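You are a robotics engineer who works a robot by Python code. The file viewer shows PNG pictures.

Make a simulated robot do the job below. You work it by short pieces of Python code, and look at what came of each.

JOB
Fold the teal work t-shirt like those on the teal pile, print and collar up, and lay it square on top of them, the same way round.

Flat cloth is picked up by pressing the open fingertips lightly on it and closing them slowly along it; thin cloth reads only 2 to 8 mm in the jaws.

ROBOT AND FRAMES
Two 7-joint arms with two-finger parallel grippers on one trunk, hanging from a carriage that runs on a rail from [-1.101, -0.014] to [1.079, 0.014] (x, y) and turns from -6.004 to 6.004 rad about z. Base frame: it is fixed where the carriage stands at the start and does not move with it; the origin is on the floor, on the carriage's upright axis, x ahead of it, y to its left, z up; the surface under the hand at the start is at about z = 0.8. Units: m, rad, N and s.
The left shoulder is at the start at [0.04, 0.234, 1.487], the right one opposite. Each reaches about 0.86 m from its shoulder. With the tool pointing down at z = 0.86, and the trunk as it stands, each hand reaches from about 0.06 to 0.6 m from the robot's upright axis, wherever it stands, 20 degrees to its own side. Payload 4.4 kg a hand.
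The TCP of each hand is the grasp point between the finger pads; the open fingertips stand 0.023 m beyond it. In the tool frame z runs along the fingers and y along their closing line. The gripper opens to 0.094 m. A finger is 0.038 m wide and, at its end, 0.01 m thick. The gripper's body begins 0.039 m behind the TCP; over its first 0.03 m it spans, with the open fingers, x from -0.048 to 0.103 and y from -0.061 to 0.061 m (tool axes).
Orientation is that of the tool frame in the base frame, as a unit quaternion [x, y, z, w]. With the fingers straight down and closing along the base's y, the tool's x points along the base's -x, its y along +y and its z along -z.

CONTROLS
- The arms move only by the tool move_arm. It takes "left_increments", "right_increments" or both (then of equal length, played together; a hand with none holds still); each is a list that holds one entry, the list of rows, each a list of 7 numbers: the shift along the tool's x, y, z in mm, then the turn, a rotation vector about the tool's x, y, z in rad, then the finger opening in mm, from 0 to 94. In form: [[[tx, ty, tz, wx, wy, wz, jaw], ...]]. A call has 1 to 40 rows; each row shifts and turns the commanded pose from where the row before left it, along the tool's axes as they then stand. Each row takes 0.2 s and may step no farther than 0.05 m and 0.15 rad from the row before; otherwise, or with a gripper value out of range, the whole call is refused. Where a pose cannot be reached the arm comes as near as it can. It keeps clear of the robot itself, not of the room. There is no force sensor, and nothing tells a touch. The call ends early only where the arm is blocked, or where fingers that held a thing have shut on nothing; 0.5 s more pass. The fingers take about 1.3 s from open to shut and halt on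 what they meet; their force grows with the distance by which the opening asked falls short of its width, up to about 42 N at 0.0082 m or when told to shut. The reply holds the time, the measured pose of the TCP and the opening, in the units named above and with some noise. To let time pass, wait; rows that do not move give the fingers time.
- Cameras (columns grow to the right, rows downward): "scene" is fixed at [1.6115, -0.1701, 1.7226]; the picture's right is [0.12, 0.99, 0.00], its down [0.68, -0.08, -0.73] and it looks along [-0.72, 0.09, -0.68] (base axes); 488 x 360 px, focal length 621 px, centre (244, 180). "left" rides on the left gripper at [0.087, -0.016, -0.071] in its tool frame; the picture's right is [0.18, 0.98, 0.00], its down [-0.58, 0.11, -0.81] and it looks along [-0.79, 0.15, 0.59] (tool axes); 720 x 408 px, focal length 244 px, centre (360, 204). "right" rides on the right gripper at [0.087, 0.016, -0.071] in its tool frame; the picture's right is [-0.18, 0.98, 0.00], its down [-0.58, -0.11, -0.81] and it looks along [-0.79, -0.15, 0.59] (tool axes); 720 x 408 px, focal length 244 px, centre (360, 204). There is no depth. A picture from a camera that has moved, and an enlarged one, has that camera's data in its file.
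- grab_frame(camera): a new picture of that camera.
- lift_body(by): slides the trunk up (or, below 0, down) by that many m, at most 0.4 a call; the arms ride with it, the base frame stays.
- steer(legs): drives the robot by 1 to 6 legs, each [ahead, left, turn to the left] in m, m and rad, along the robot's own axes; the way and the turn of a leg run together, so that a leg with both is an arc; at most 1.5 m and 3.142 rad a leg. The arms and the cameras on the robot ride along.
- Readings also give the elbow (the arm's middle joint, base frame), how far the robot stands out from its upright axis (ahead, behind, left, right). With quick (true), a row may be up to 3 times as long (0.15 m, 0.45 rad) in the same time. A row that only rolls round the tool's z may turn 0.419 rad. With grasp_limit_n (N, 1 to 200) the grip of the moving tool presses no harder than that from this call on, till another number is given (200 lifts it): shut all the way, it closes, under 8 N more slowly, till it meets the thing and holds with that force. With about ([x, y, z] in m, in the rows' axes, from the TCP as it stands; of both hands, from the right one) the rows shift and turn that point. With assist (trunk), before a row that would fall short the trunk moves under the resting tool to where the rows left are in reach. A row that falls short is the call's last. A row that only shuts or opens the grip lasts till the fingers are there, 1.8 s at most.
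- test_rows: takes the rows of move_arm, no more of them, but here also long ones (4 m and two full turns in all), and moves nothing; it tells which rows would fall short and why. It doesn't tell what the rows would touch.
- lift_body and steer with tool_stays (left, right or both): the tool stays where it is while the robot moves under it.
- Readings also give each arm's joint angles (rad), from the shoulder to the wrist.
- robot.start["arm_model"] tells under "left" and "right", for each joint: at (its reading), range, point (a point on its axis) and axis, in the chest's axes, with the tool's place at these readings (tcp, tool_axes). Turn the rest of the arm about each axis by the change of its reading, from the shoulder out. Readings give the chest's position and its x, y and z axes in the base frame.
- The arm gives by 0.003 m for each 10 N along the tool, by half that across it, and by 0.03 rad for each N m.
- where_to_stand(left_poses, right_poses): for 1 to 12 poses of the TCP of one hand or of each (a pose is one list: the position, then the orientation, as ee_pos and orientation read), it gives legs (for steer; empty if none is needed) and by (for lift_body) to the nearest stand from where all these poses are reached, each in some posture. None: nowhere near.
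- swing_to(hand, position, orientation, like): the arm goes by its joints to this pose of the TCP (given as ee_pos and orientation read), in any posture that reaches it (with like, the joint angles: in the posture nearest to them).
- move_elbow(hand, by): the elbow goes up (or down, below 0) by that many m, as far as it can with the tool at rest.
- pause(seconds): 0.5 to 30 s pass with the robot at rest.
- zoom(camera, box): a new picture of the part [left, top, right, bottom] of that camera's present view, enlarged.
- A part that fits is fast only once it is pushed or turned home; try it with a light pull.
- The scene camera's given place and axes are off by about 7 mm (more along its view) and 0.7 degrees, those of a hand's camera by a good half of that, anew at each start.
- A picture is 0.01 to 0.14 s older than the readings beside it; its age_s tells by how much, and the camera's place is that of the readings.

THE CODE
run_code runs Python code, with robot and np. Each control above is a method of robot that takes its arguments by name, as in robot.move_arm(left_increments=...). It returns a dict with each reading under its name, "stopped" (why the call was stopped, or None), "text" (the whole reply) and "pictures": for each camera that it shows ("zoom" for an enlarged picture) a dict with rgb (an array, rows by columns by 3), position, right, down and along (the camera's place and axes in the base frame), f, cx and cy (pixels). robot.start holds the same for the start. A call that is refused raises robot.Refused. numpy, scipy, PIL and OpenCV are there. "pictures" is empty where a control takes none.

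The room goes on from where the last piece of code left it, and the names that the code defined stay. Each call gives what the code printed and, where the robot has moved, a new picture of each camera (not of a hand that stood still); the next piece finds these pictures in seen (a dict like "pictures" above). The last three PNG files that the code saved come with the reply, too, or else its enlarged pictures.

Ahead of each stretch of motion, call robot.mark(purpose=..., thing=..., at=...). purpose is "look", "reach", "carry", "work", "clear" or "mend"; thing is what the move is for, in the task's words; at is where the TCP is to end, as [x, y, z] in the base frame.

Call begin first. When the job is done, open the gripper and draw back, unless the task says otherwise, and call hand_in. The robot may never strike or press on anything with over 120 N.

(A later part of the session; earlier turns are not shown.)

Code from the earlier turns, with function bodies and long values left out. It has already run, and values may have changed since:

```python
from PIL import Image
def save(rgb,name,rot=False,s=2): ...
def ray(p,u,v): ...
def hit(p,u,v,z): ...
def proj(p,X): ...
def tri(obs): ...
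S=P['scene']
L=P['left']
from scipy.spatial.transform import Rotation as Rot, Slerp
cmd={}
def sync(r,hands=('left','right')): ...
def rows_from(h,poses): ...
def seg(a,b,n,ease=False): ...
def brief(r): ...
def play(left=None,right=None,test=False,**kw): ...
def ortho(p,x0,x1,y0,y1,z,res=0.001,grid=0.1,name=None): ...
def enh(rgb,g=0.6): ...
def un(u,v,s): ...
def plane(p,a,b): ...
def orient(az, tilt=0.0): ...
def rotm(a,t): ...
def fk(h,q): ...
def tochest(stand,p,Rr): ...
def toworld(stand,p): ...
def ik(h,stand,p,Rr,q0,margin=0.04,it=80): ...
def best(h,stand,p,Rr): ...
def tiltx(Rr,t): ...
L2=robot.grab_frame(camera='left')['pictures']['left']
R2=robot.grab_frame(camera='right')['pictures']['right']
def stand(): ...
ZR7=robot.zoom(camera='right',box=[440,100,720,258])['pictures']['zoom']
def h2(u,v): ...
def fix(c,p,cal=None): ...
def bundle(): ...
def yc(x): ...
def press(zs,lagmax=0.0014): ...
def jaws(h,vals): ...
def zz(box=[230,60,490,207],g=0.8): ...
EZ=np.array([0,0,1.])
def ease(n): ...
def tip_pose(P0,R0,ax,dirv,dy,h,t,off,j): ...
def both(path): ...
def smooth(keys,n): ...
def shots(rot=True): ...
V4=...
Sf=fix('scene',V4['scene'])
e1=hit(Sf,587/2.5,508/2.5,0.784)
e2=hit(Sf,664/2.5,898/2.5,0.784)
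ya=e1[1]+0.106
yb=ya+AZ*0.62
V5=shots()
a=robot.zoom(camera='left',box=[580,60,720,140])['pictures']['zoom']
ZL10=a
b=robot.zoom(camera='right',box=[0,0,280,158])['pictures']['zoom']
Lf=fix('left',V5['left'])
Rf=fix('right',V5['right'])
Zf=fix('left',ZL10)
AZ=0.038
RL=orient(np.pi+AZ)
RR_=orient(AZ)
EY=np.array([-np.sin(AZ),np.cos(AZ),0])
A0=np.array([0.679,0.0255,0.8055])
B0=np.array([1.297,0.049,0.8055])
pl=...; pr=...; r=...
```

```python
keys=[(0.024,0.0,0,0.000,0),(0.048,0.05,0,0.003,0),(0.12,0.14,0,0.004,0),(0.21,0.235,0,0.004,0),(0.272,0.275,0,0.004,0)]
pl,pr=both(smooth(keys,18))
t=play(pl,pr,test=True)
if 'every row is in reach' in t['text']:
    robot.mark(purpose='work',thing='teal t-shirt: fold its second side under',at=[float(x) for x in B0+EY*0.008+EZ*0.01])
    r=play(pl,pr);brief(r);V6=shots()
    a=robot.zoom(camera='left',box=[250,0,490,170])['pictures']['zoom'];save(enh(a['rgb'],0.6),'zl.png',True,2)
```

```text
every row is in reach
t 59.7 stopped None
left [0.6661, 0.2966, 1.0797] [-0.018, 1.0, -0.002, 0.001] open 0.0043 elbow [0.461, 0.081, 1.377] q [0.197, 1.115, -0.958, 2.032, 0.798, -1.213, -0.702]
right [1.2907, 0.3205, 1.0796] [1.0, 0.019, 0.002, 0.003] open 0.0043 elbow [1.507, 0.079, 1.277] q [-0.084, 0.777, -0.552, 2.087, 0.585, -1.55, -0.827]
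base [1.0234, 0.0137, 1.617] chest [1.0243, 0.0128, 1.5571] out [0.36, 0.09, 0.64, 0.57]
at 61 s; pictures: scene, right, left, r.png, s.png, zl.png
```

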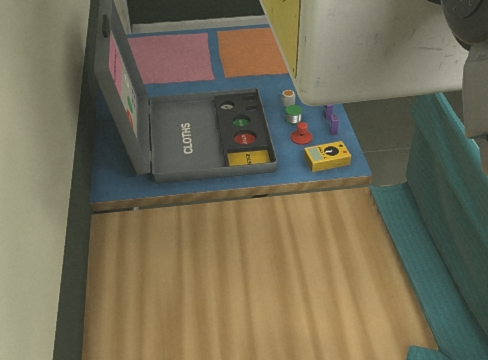

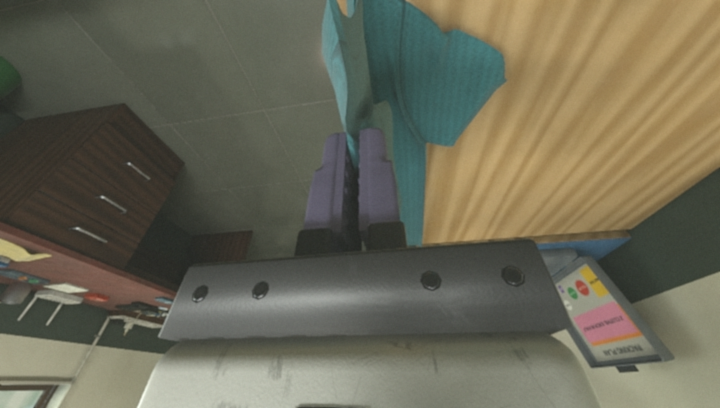

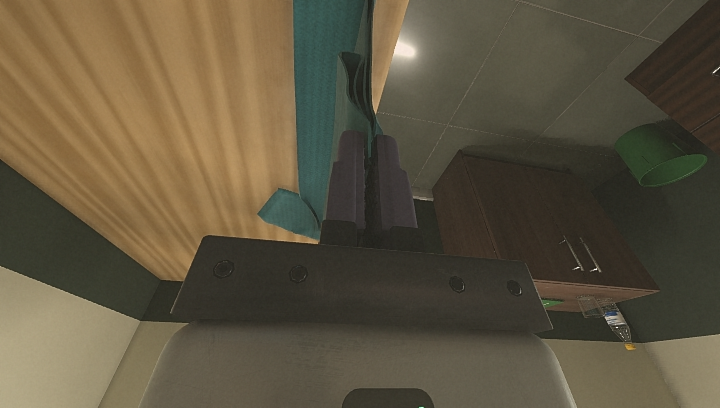

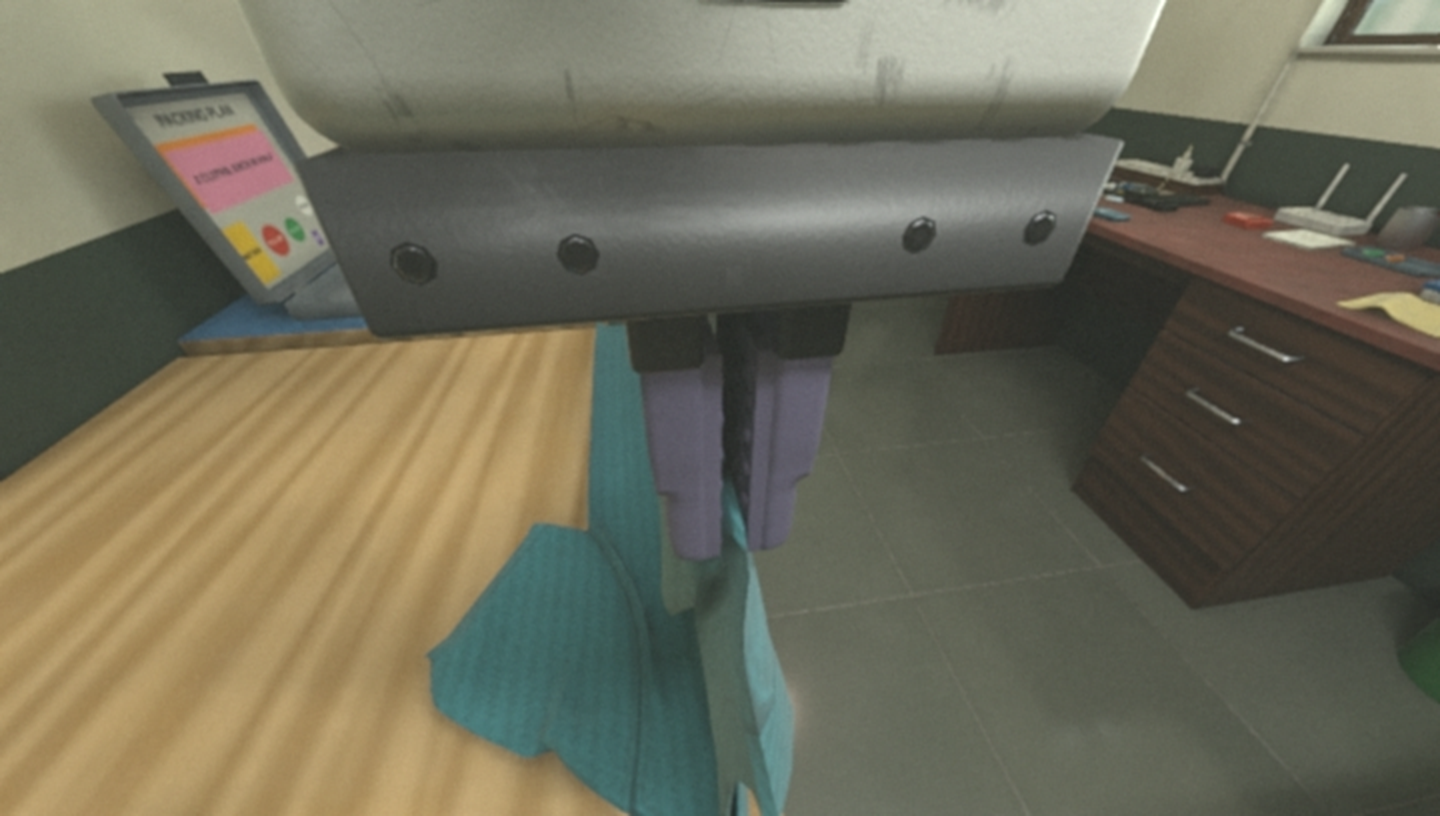

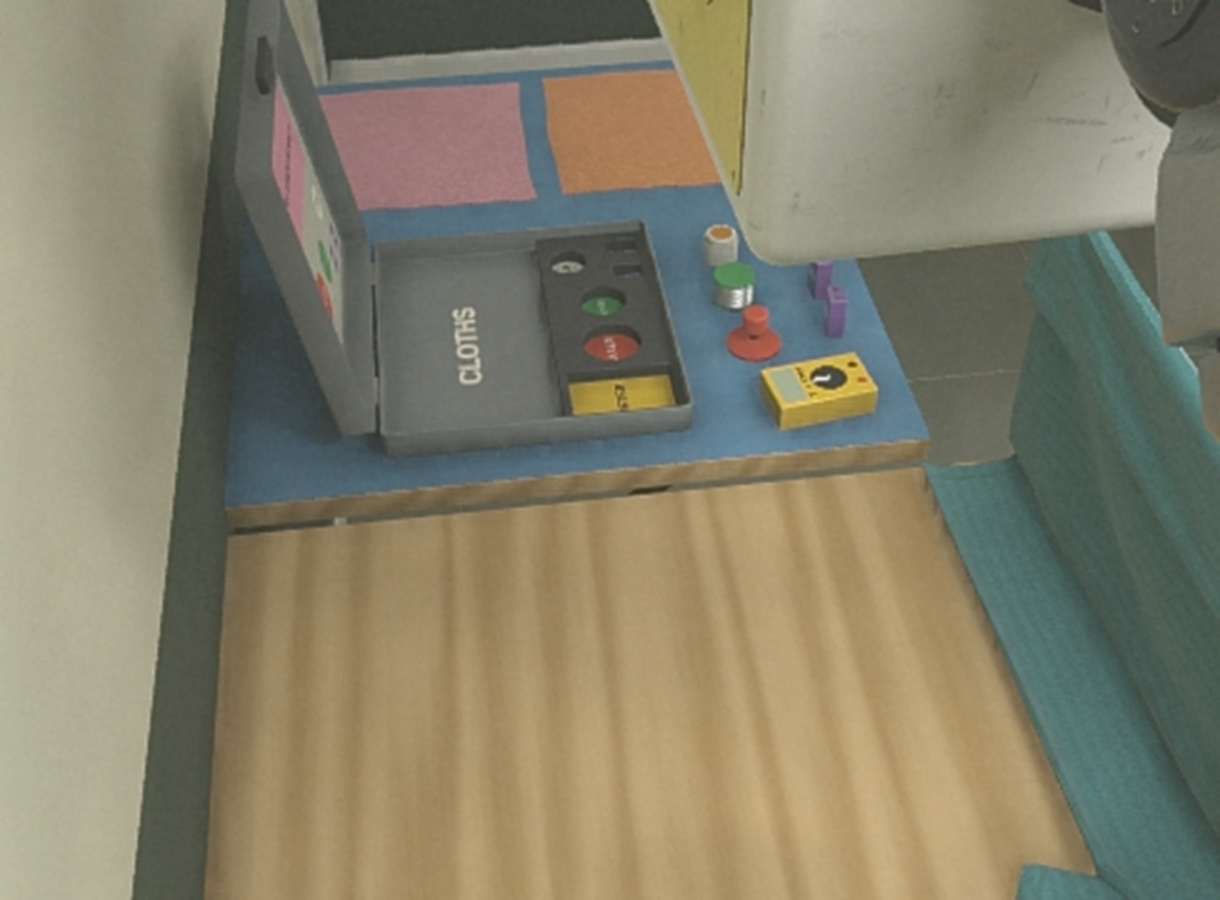

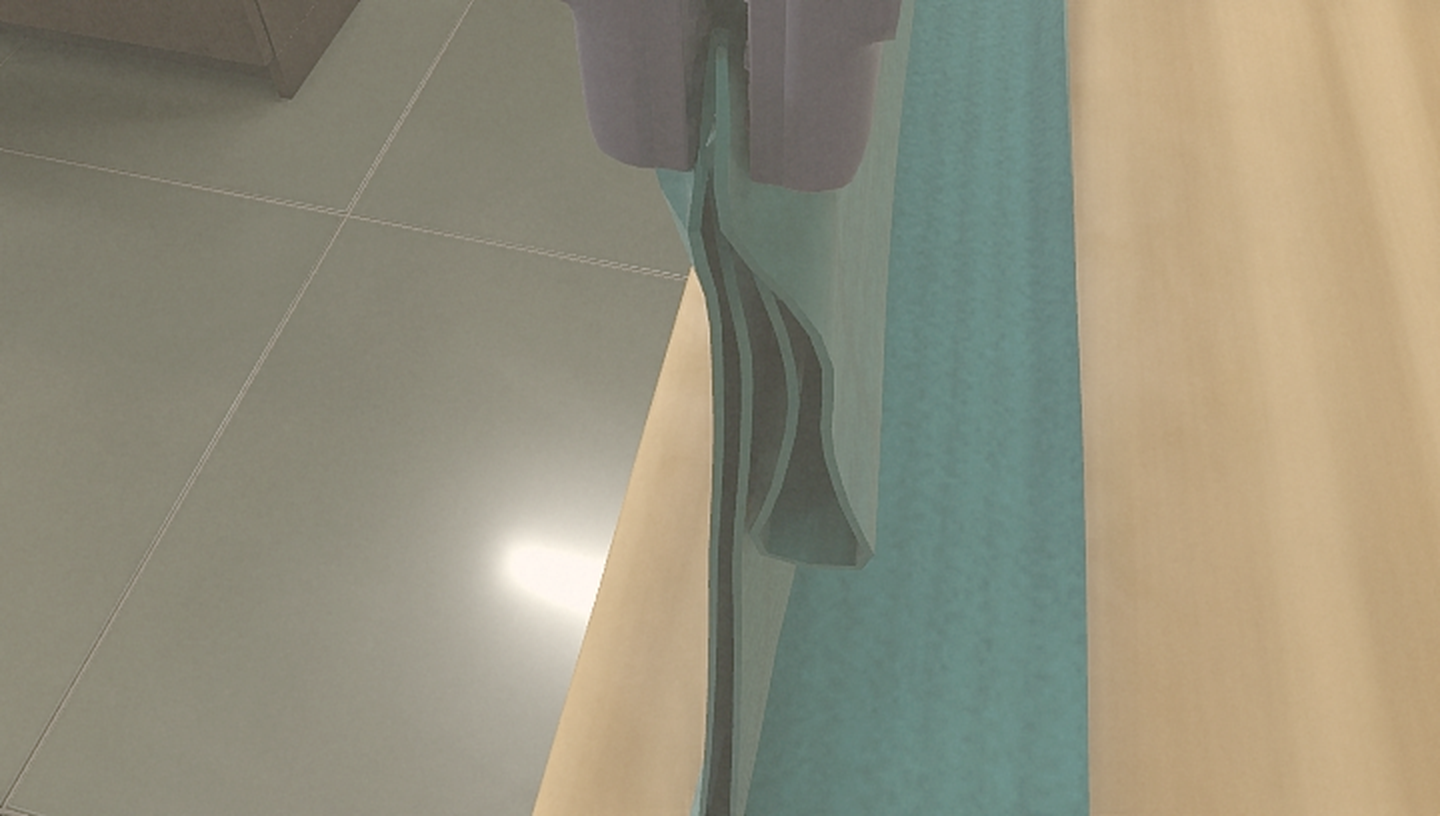

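```python
keys=[(0.272,0.275,0,0.004,0),(0.251,0.245,0.05,0.004,0),(0.135,0.12,0.28,0.004,0),(0.04,0.025,0.43,0.004,0),(0.018,0.011,0.43,0.003,0)]
pl,pr=both(smooth(keys,22))
t=play(pl,pr,test=True)
if 'every row is in reach' in t['text']:
    r=play(pl,pr);brief(r);V7=shots()
```

```text
every row is in reach
t 65.8 stopped None
left [0.6769, 0.0332, 0.8136] [-0.017, 0.977, 0.211, -0.001] open 0.0043 elbow [0.624, -0.134, 1.268] q [-0.609, 0.52, -0.525, 1.223, -1.059, -0.236, 0.159]
right [1.3008, 0.0566, 0.8147] [0.977, 0.021, -0.003, -0.211] open 0.0043 elbow [1.358, -0.14, 1.257] q [-0.693, 0.271, -0.284, 1.276, -0.785, -0.208, -0.426]
base [1.0234, 0.0137, 1.617] chest [1.0245, 0.013, 1.5561] out [0.29, 0.25, 0.48, 0.4]
at 66 s; pictures: scene, right, left, l.png, r.png, s.png
```

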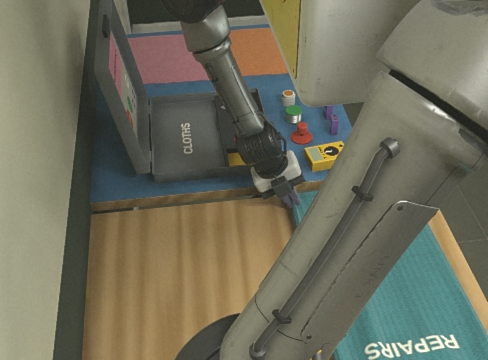

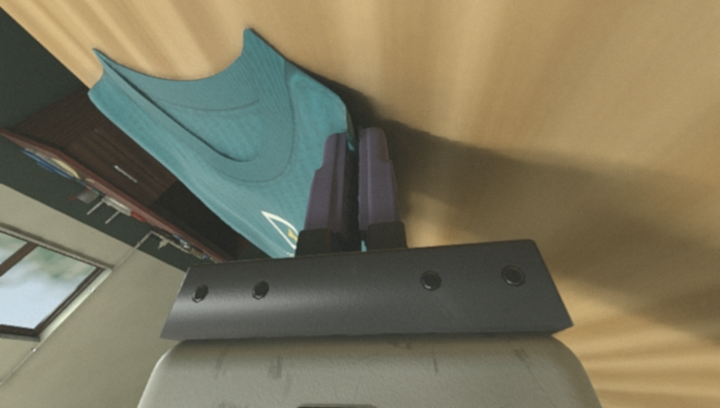

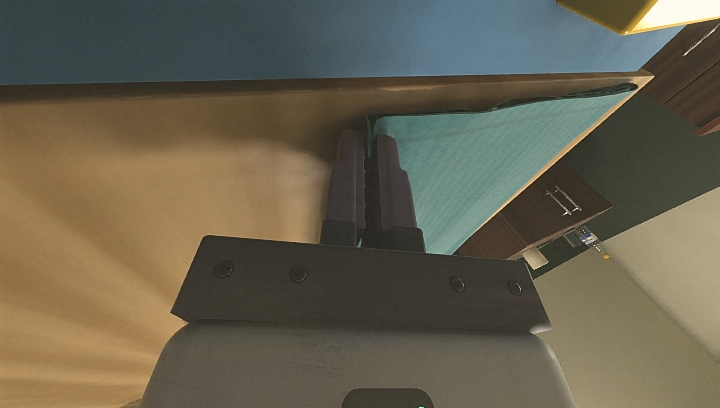

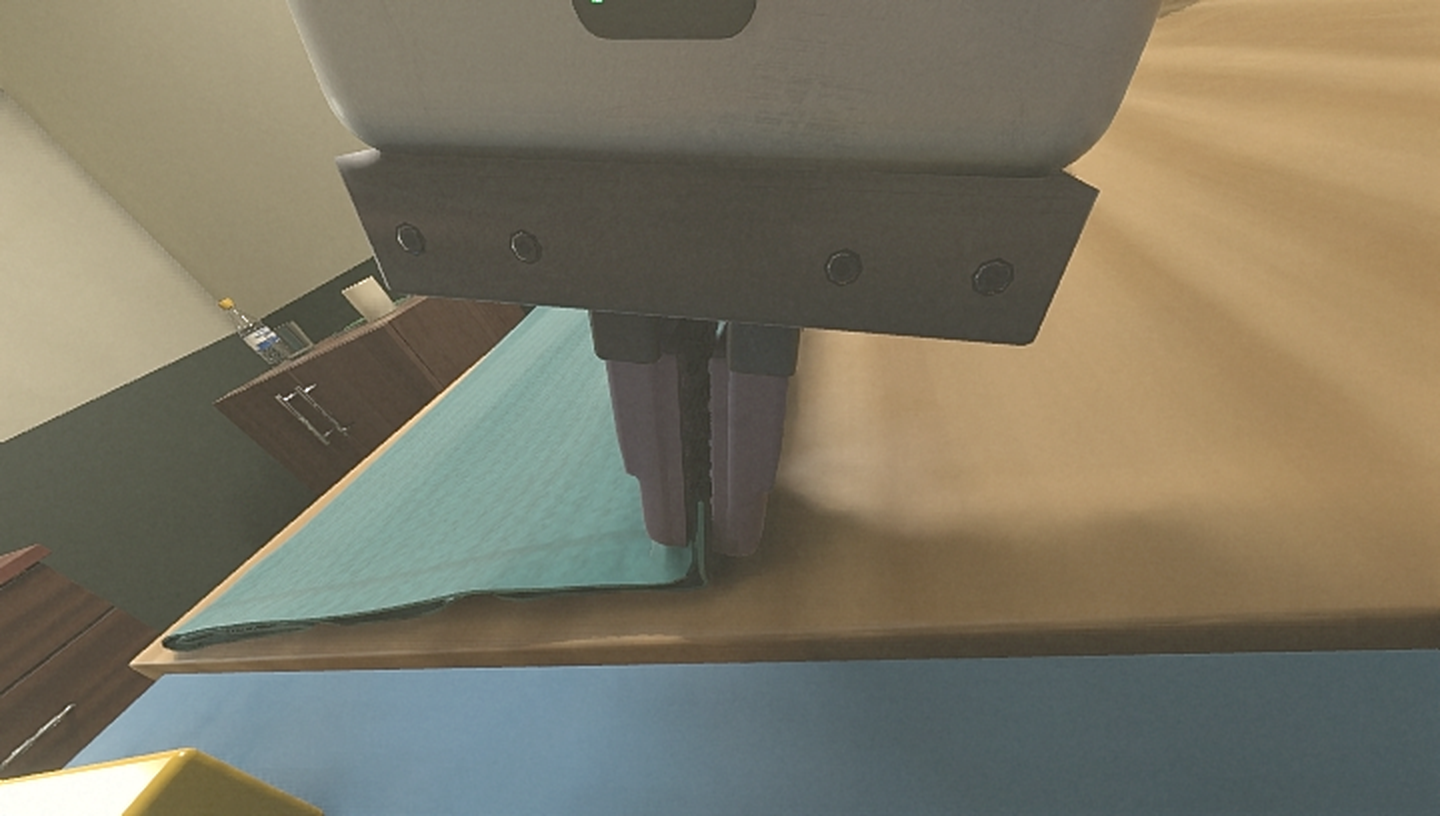

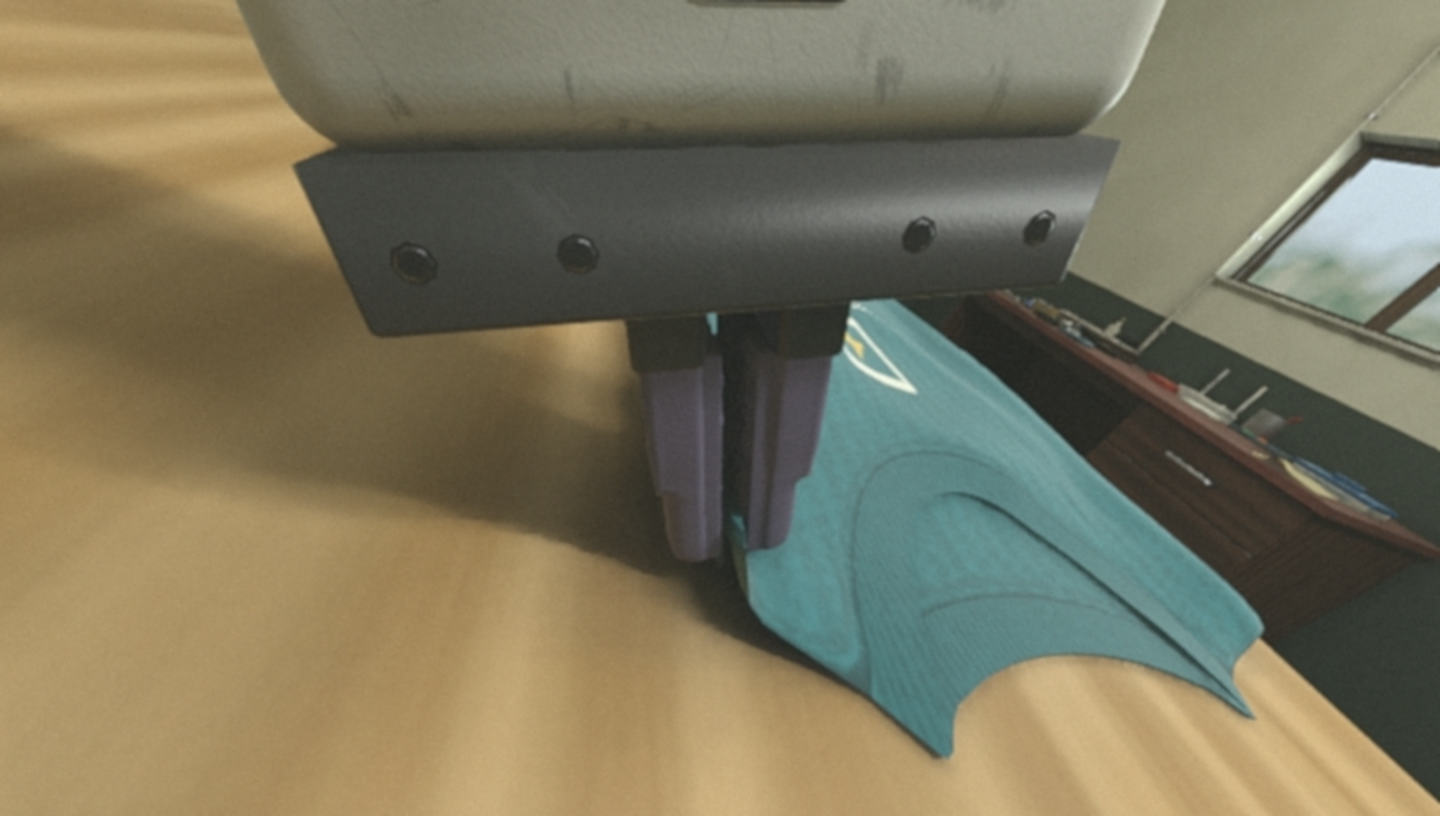

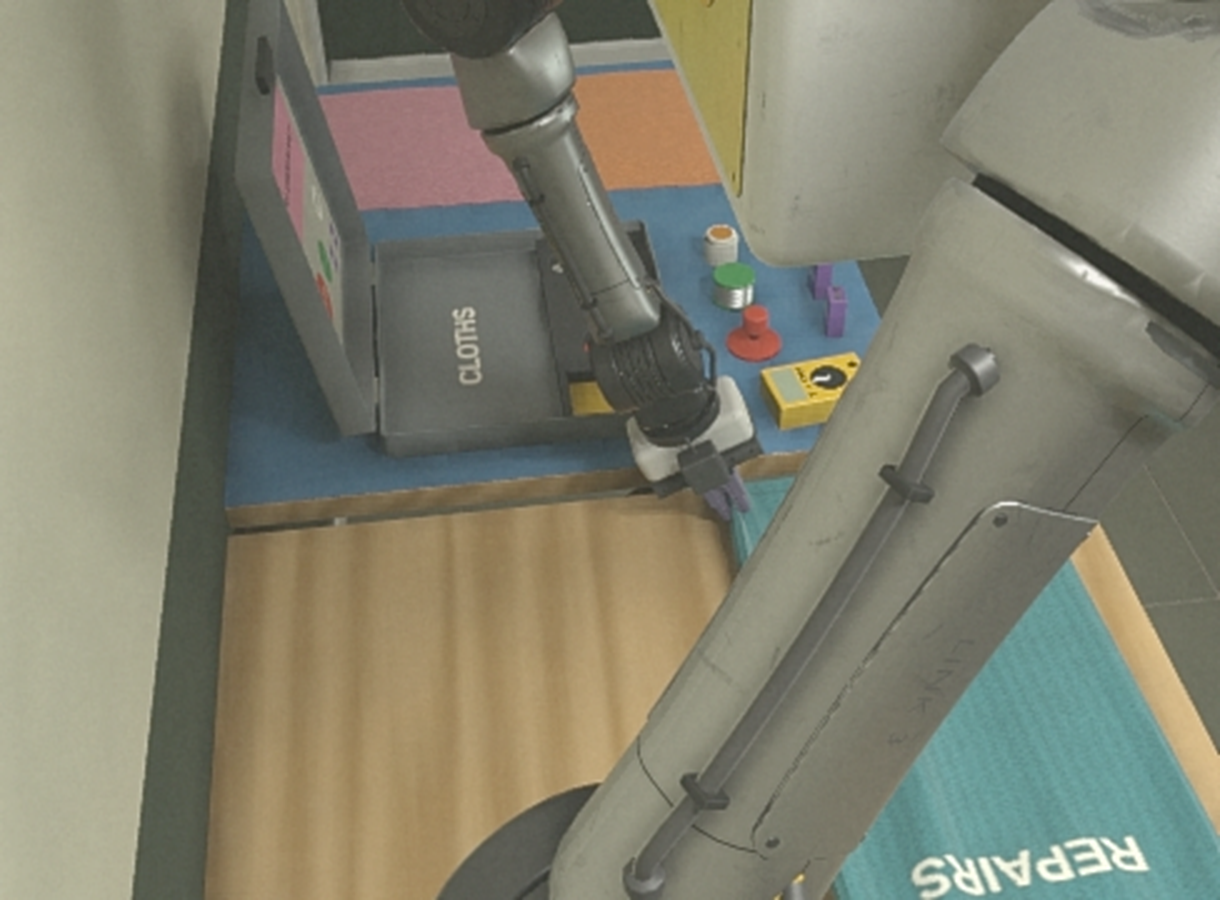

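```python
robot.mark(purpose='clear',thing='teal t-shirt, second fold',at=[1.30,0.05,0.88])
pl,pr=both([(0.018,0.013,0.43,0.002,10),(0.018,0.016,0.43,0.002,20),(0.017,0.019,0.43,0.002,26),(0.013,0.029,0.42,0.002,28),(0.008,0.047,0.38,0.002,30),(0.011,0.075,0.3,0.002,34)])
r=play(pl,pr)
robot.mark(purpose='reach',thing='teal t-shirt, middle of the folded strip',at=[0.978,0.29,0.807])
pl=seg(cmd['left'],([0.72,0.06,0.97],orient(np.pi+AZ+0.2),60),5,True);pr=seg(cmd['right'],([1.27,0.13,0.97],orient(AZ+0.2),60),5,True)
r=play(pl,pr);brief(r);V8=shots()
a=ortho(fix('left',V8['left']),0.6,1.4,-0.1,0.40,0.79,0.0009,0.05);b=ortho(fix('right',V8['right']),0.6,1.4,-0.1,0.40,0.79,0.0009,0.05);c=ortho(fix('scene',V8['scene']),0.6,1.4,-0.1,0.40,0.79,0.0009,0.05)
Image.fromarray(np.hstack([a,b,c])).save('o.png')
print('wall corner',tri([(fix('right',R2),299,208),(fix('left',L2),30,165)]))
```

```text
t 69.7 stopped None
left [0.7211, 0.0591, 0.9694] [-0.116, 0.993, 0.0, 0.0] open 0.0604 elbow [0.499, -0.062, 1.339] q [-0.475, 0.963, -0.894, 2.009, 0.12, -0.977, -0.251]
right [1.2707, 0.13, 0.9699] [0.993, 0.119, -0.001, 0.001] open 0.0601 elbow [1.502, -0.039, 1.29] q [-0.487, 0.749, -0.712, 2.012, 0.166, -1.161, -0.853]
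base [1.0234, 0.0137, 1.617] chest [1.0244, 0.013, 1.5561] out [0.29, 0.15, 0.61, 0.56]
wall corner (array([ 1.8399, -0.372 ,  0.955 ]), [array([0. , 0.5]), array([ 0.1, -0.6])])
at 70 s; pictures: scene, right, left, r.png, s.png, o.png
```

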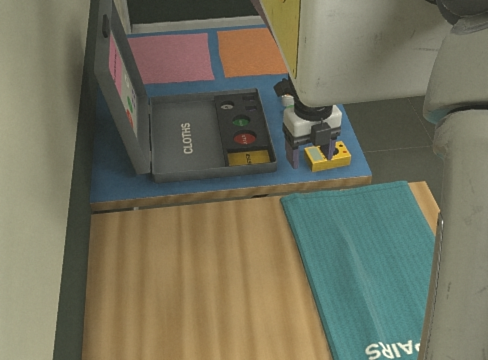

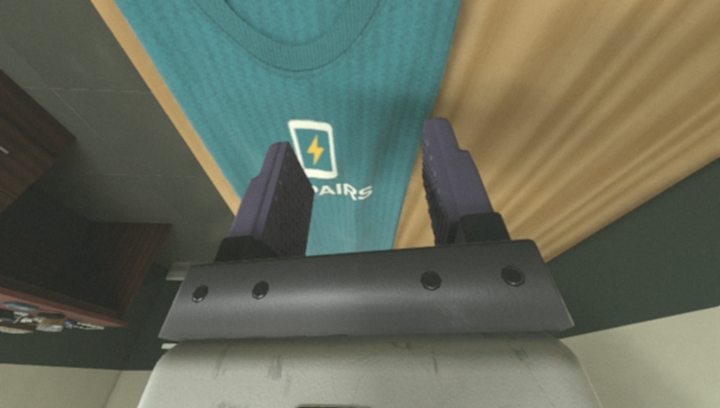

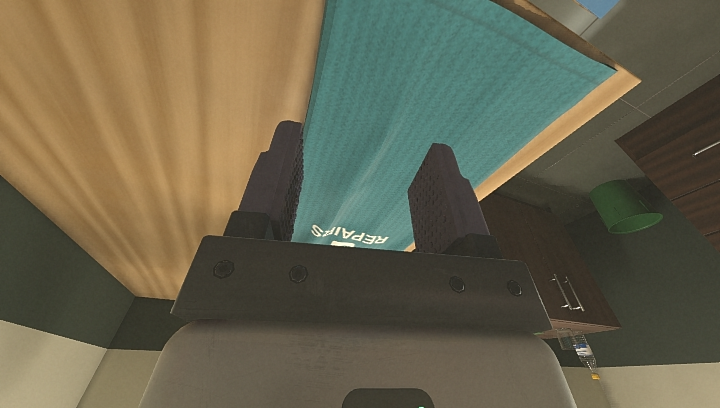

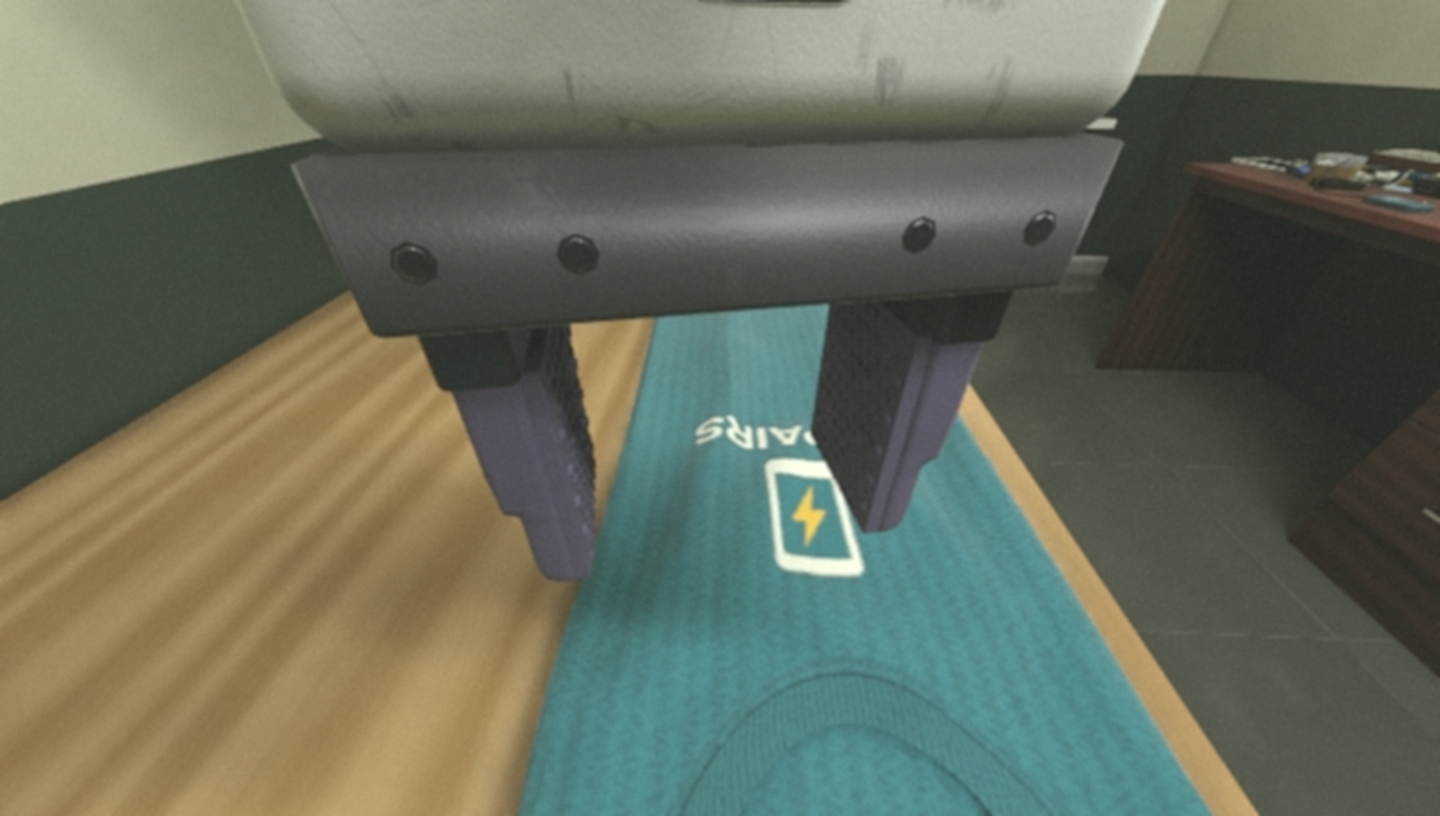

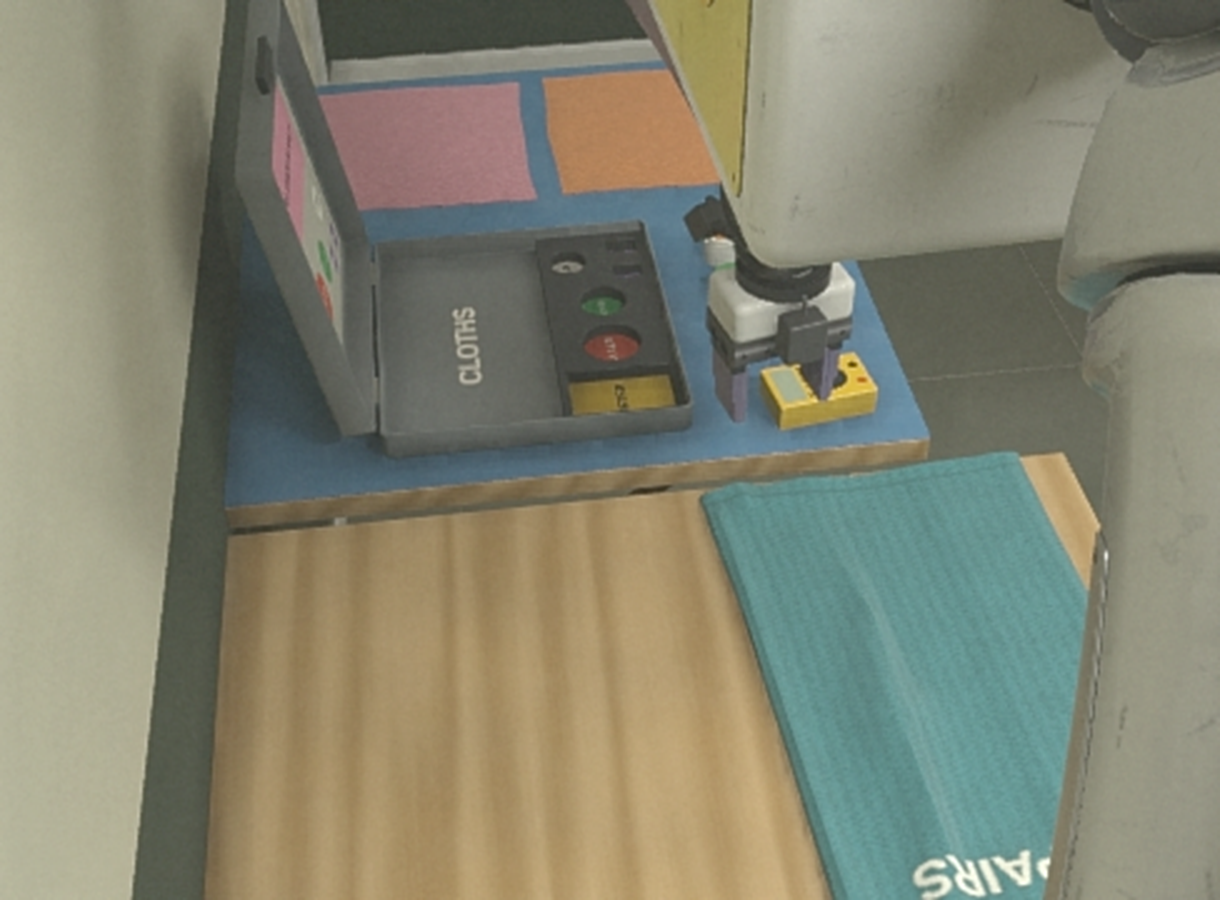

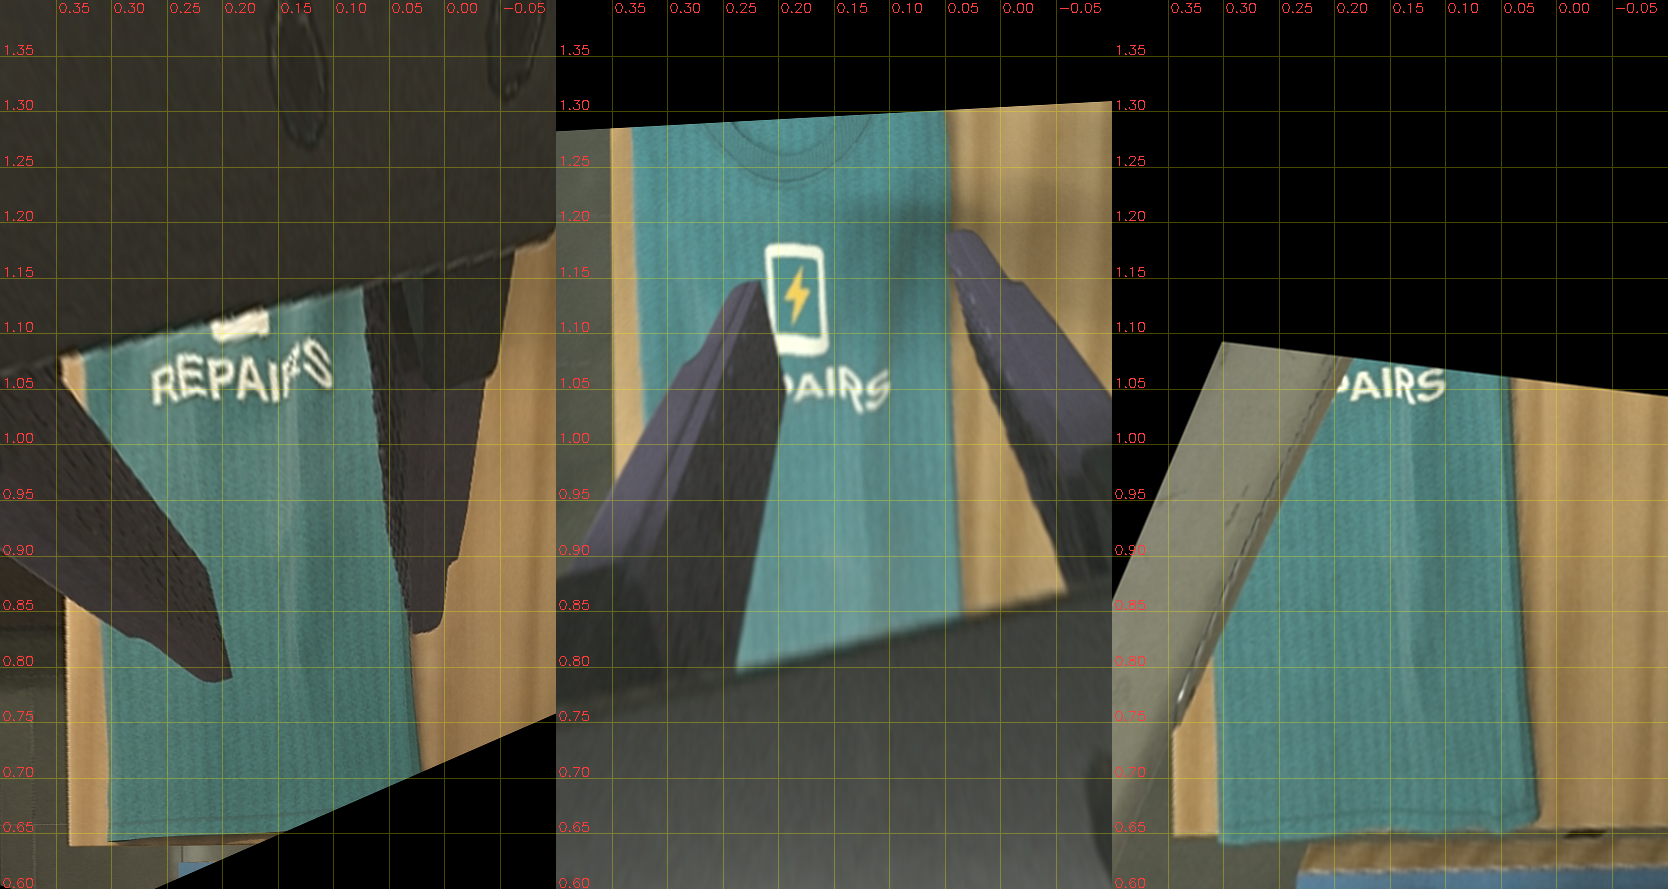

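```python
def segdist(a,b,c,d):
    s=np.linspace(0,1,12)[:,None];P=a+(b-a)*s;Q=c+(d-c)*s
    return np.linalg.norm(P[:,None]-Q[None],axis=2).min()
def chain(h,st,q):
    pp,RRm,pts,_=fk(h,q);W=toworld(st,np.vstack([pts[1],pts[3],pts[5],pp]));return W
def drape_pose(s,xf=1.696,xn=1.464):
    y=-0.075+s*0.335;z=1.165-s*0.335;t=-0.5*min(1,s*1.15)
    out={}
    for h,x,az in(('right',xf,0.0),('left',xn,np.pi)):
        Rr=Rot.from_rotvec([t,0,0])*orient(az);out[h]=(np.array([x,y,z])-Rr.apply([0,0,0.023]),Rr)
    return out
q0={'left':np.array([0.5,0.1,-0.7,1.7,0.6,-1.6,0.6]),'right':np.array([1.0,0.1,-0.3,0.9,0.3,-1.6,-2.3])}
for hd in (0,10,20,27,35):
  for zc in (1.2,1.3,1.42):
    st=(1.075,0.014,np.radians(hd),zc);line='hd %2d z %.2f'%(hd,zc);q=dict(q0)
    for s in (0,0.25,0.5,0.75,1):
        P_=drape_pose(s);e={};W={}
        for h in q:
            q[h],e[h],_=ik(h,st,*P_[h],q[h]);W[h]=chain(h,st,q[h])
        d=min(segdist(W['left'][i],W['left'][i+1],W['right'][j],W['right'][j+1]) for i in range(3) for j in range(3))
        line+=' |%3.0f %3.0f d%3.0f ey%5.2f q7%5.1f'%(e['right']*1e3,e['left']*1e3,d*1e3,W['right'][1][1],q['right'][6])
    print(line)
```

```text
hd  0 z 1.20 |  0   0 d166 ey-0.29 q7 -2.2 |  0   0 d175 ey-0.21 q7 -2.2 |  0   0 d161 ey-0.09 q7 -2.3 | 65   0 d185 ey-0.06 q7 -2.2 |142   0 d202 ey-0.06 q7 -2.1
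hd  0 z 1.30 |  0   0 d163 ey-0.29 q7 -2.3 |  0   0 d170 ey-0.21 q7 -2.2 |  0   0 d148 ey-0.06 q7 -2.4 | 80   0 d185 ey-0.06 q7 -2.2 |162   0 d203 ey-0.06 q7 -2.1
hd  0 z 1.42 |  0   0 d137 ey-0.26 q7 -2.4 |  0   0 d145 ey-0.17 q7 -2.4 | 24   0 d152 ey-0.06 q7 -2.4 |110   0 d185 ey-0.06 q7 -2.2 |198   0 d209 ey-0.06 q7 -2.1
hd 10 z 1.20 |  0   0 d186 ey-0.32 q7 -2.1 |  0   0 d196 ey-0.24 q7 -2.0 |  0   0 d194 ey-0.13 q7 -2.1 | 18   0 d166 ey 0.01 q7 -2.3 | 94   0 d193 ey 0.00 q7 -2.1
hd 10 z 1.30 |  0   0 d184 ey-0.32 q7 -2.1 |  0   0 d192 ey-0.23 q7 -2.1 |  0   0 d186 ey-0.12 q7 -2.1 | 99   0 d197 ey-0.02 q7 -2.2 |203   0 d260 ey-0.03 q7 -2.1
hd 10 z 1.42 |  0   0 d163 ey-0.29 q7 -2.3 |  0   0 d170 ey-0.21 q7 -2.3 |  0   0 d161 ey-0.07 q7 -2.3 | 99   0 d204 ey-0.00 q7 -2.3 |211   0 d259 ey-0.00 q7 -2.2
hd 20 z 1.20 |  0   0 d199 ey-0.33 q7 -2.0 |  0   0 d210 ey-0.26 q7 -1.9 |  0   0 d211 ey-0.15 q7 -1.9 |  0   0 d193 ey-0.02 q7 -2.1 | 69   0 d202 ey 0.07 q7 -2.2
hd 20 z 1.30 |  0   0 d197 ey-0.33 q7 -2.0 |  0   0 d205 ey-0.25 q7 -2.0 |  0   0 d204 ey-0.14 q7 -2.0 |  3   0 d163 ey 0.04 q7 -2.3 | 94   0 d197 ey 0.06 q7 -2.2
hd 20 z 1.42 |  0   0 d180 ey-0.31 q7 -2.2 |  0   0 d187 ey-0.23 q7 -2.1 |  0   0 d184 ey-0.11 q7 -2.2 | 45   0 d175 ey 0.00 q7 -2.2 |136   0 d185 ey 0.01 q7 -2.1
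hd 27 z 1.20 |  0   3 d201 ey-0.34 q7 -2.0 |  0   0 d216 ey-0.26 q7 -1.8 |  0   0 d219 ey-0.16 q7 -1.8 |  0   0 d210 ey-0.04 q7 -1.9 | 34   0 d187 ey 0.07 q7 -2.1
hd 27 z 1.30 |  0   7 d206 ey-0.34 q7 -2.0 |  0   0 d211 ey-0.26 q7 -1.9 |  0   0 d212 ey-0.16 q7 -1.9 |  0   0 d196 ey-0.01 q7 -2.1 | 66   0 d179 ey 0.09 q7 -2.2
hd 27 z 1.42 |  0   6 d192 ey-0.32 q7 -2.1 |  0   0 d193 ey-0.24 q7 -2.1 |  0   0 d193 ey-0.13 q7 -2.1 | 24   0 d171 ey 0.06 q7 -2.3 |115   0 d182 ey 0.07 q7 -2.2
hd 35 z 1.20 |  0  58 d218 ey-0.35 q7 -1.9 |  0   0 d221 ey-0.27 q7 -1.8 |  0   0 d224 ey-0.17 q7 -1.7 |  0   0 d221 ey-0.05 q7 -1.8 |  5   0 d178 ey 0.11 q7 -2.2
hd 35 z 1.30 |  0  64 d230 ey-0.35 q7 -1.9 |  0   0 d216 ey-0.26 q7 -1.8 |  0   0 d218 ey-0.16 q7 -1.8 |  0   0 d210 ey-0.04 q7 -1.9 | 38   0 d191 ey 0.07 q7 -2.1
hd 35 z 1.42 |  0  69 d230 ey-0.33 q7 -2.1 |  0   0 d200 ey-0.24 q7 -2.0 |  0   0 d200 ey-0.14 q7 -2.0 |  0   0 d184 ey 0.03 q7 -2.2 | 87   0 d189 ey 0.05 q7 -2.1
at 70 s; pictures: none, as the robot has not moved
```

```python
AZ=0.04
EY=np.array([-np.sin(AZ),np.cos(AZ),0]);EX=np.array([np.cos(AZ),np.sin(AZ),0])
C0=np.array([0.980,0.179,0.807])
NL=orient(1.5*np.pi+AZ);NR=orient(0.5*np.pi+AZ)
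pl=seg(cmd['left'],(C0-EY*0.116+EZ*0.095,NL,76),13,True);pr=seg(cmd['right'],(C0+EY*0.116+EZ*0.095,NR,76),13,True)
t=play(pl,pr,test=True)
if 'every row is in reach' in t['text']:
    r=play(pl,pr);brief(r);V9=shots()
    a=ortho(fix('left',V9['left']),0.7,1.3,-0.05,0.40,0.79,0.0007,0.05);b=ortho(fix('right',V9['right']),0.7,1.3,-0.05,0.40,0.79,0.0007,0.05)
    Image.fromarray(np.hstack([a,b])).save('o.png')
```

```text
every row is in reach
t 73.6 stopped None
left [0.9857, 0.0615, 0.9014] [0.72, -0.694, 0.002, 0.002] open 0.0762 elbow [0.797, -0.146, 1.231] q [-0.59, 0.051, -0.656, 1.611, -0.342, -1.127, 0.733]
right [0.9755, 0.2938, 0.9008] [0.693, 0.721, 0.001, 0.001] open 0.0759 elbow [1.25, 0.18, 1.199] q [0.291, 0.077, -1.285, 1.204, 0.318, -1.236, -1.97]
base [1.0234, 0.0137, 1.617] chest [1.0244, 0.0129, 1.5562] out [0.4, 0.23, 0.31, 0.31]
at 74 s; pictures: scene, right, left, r.png, s.png, o.png
```

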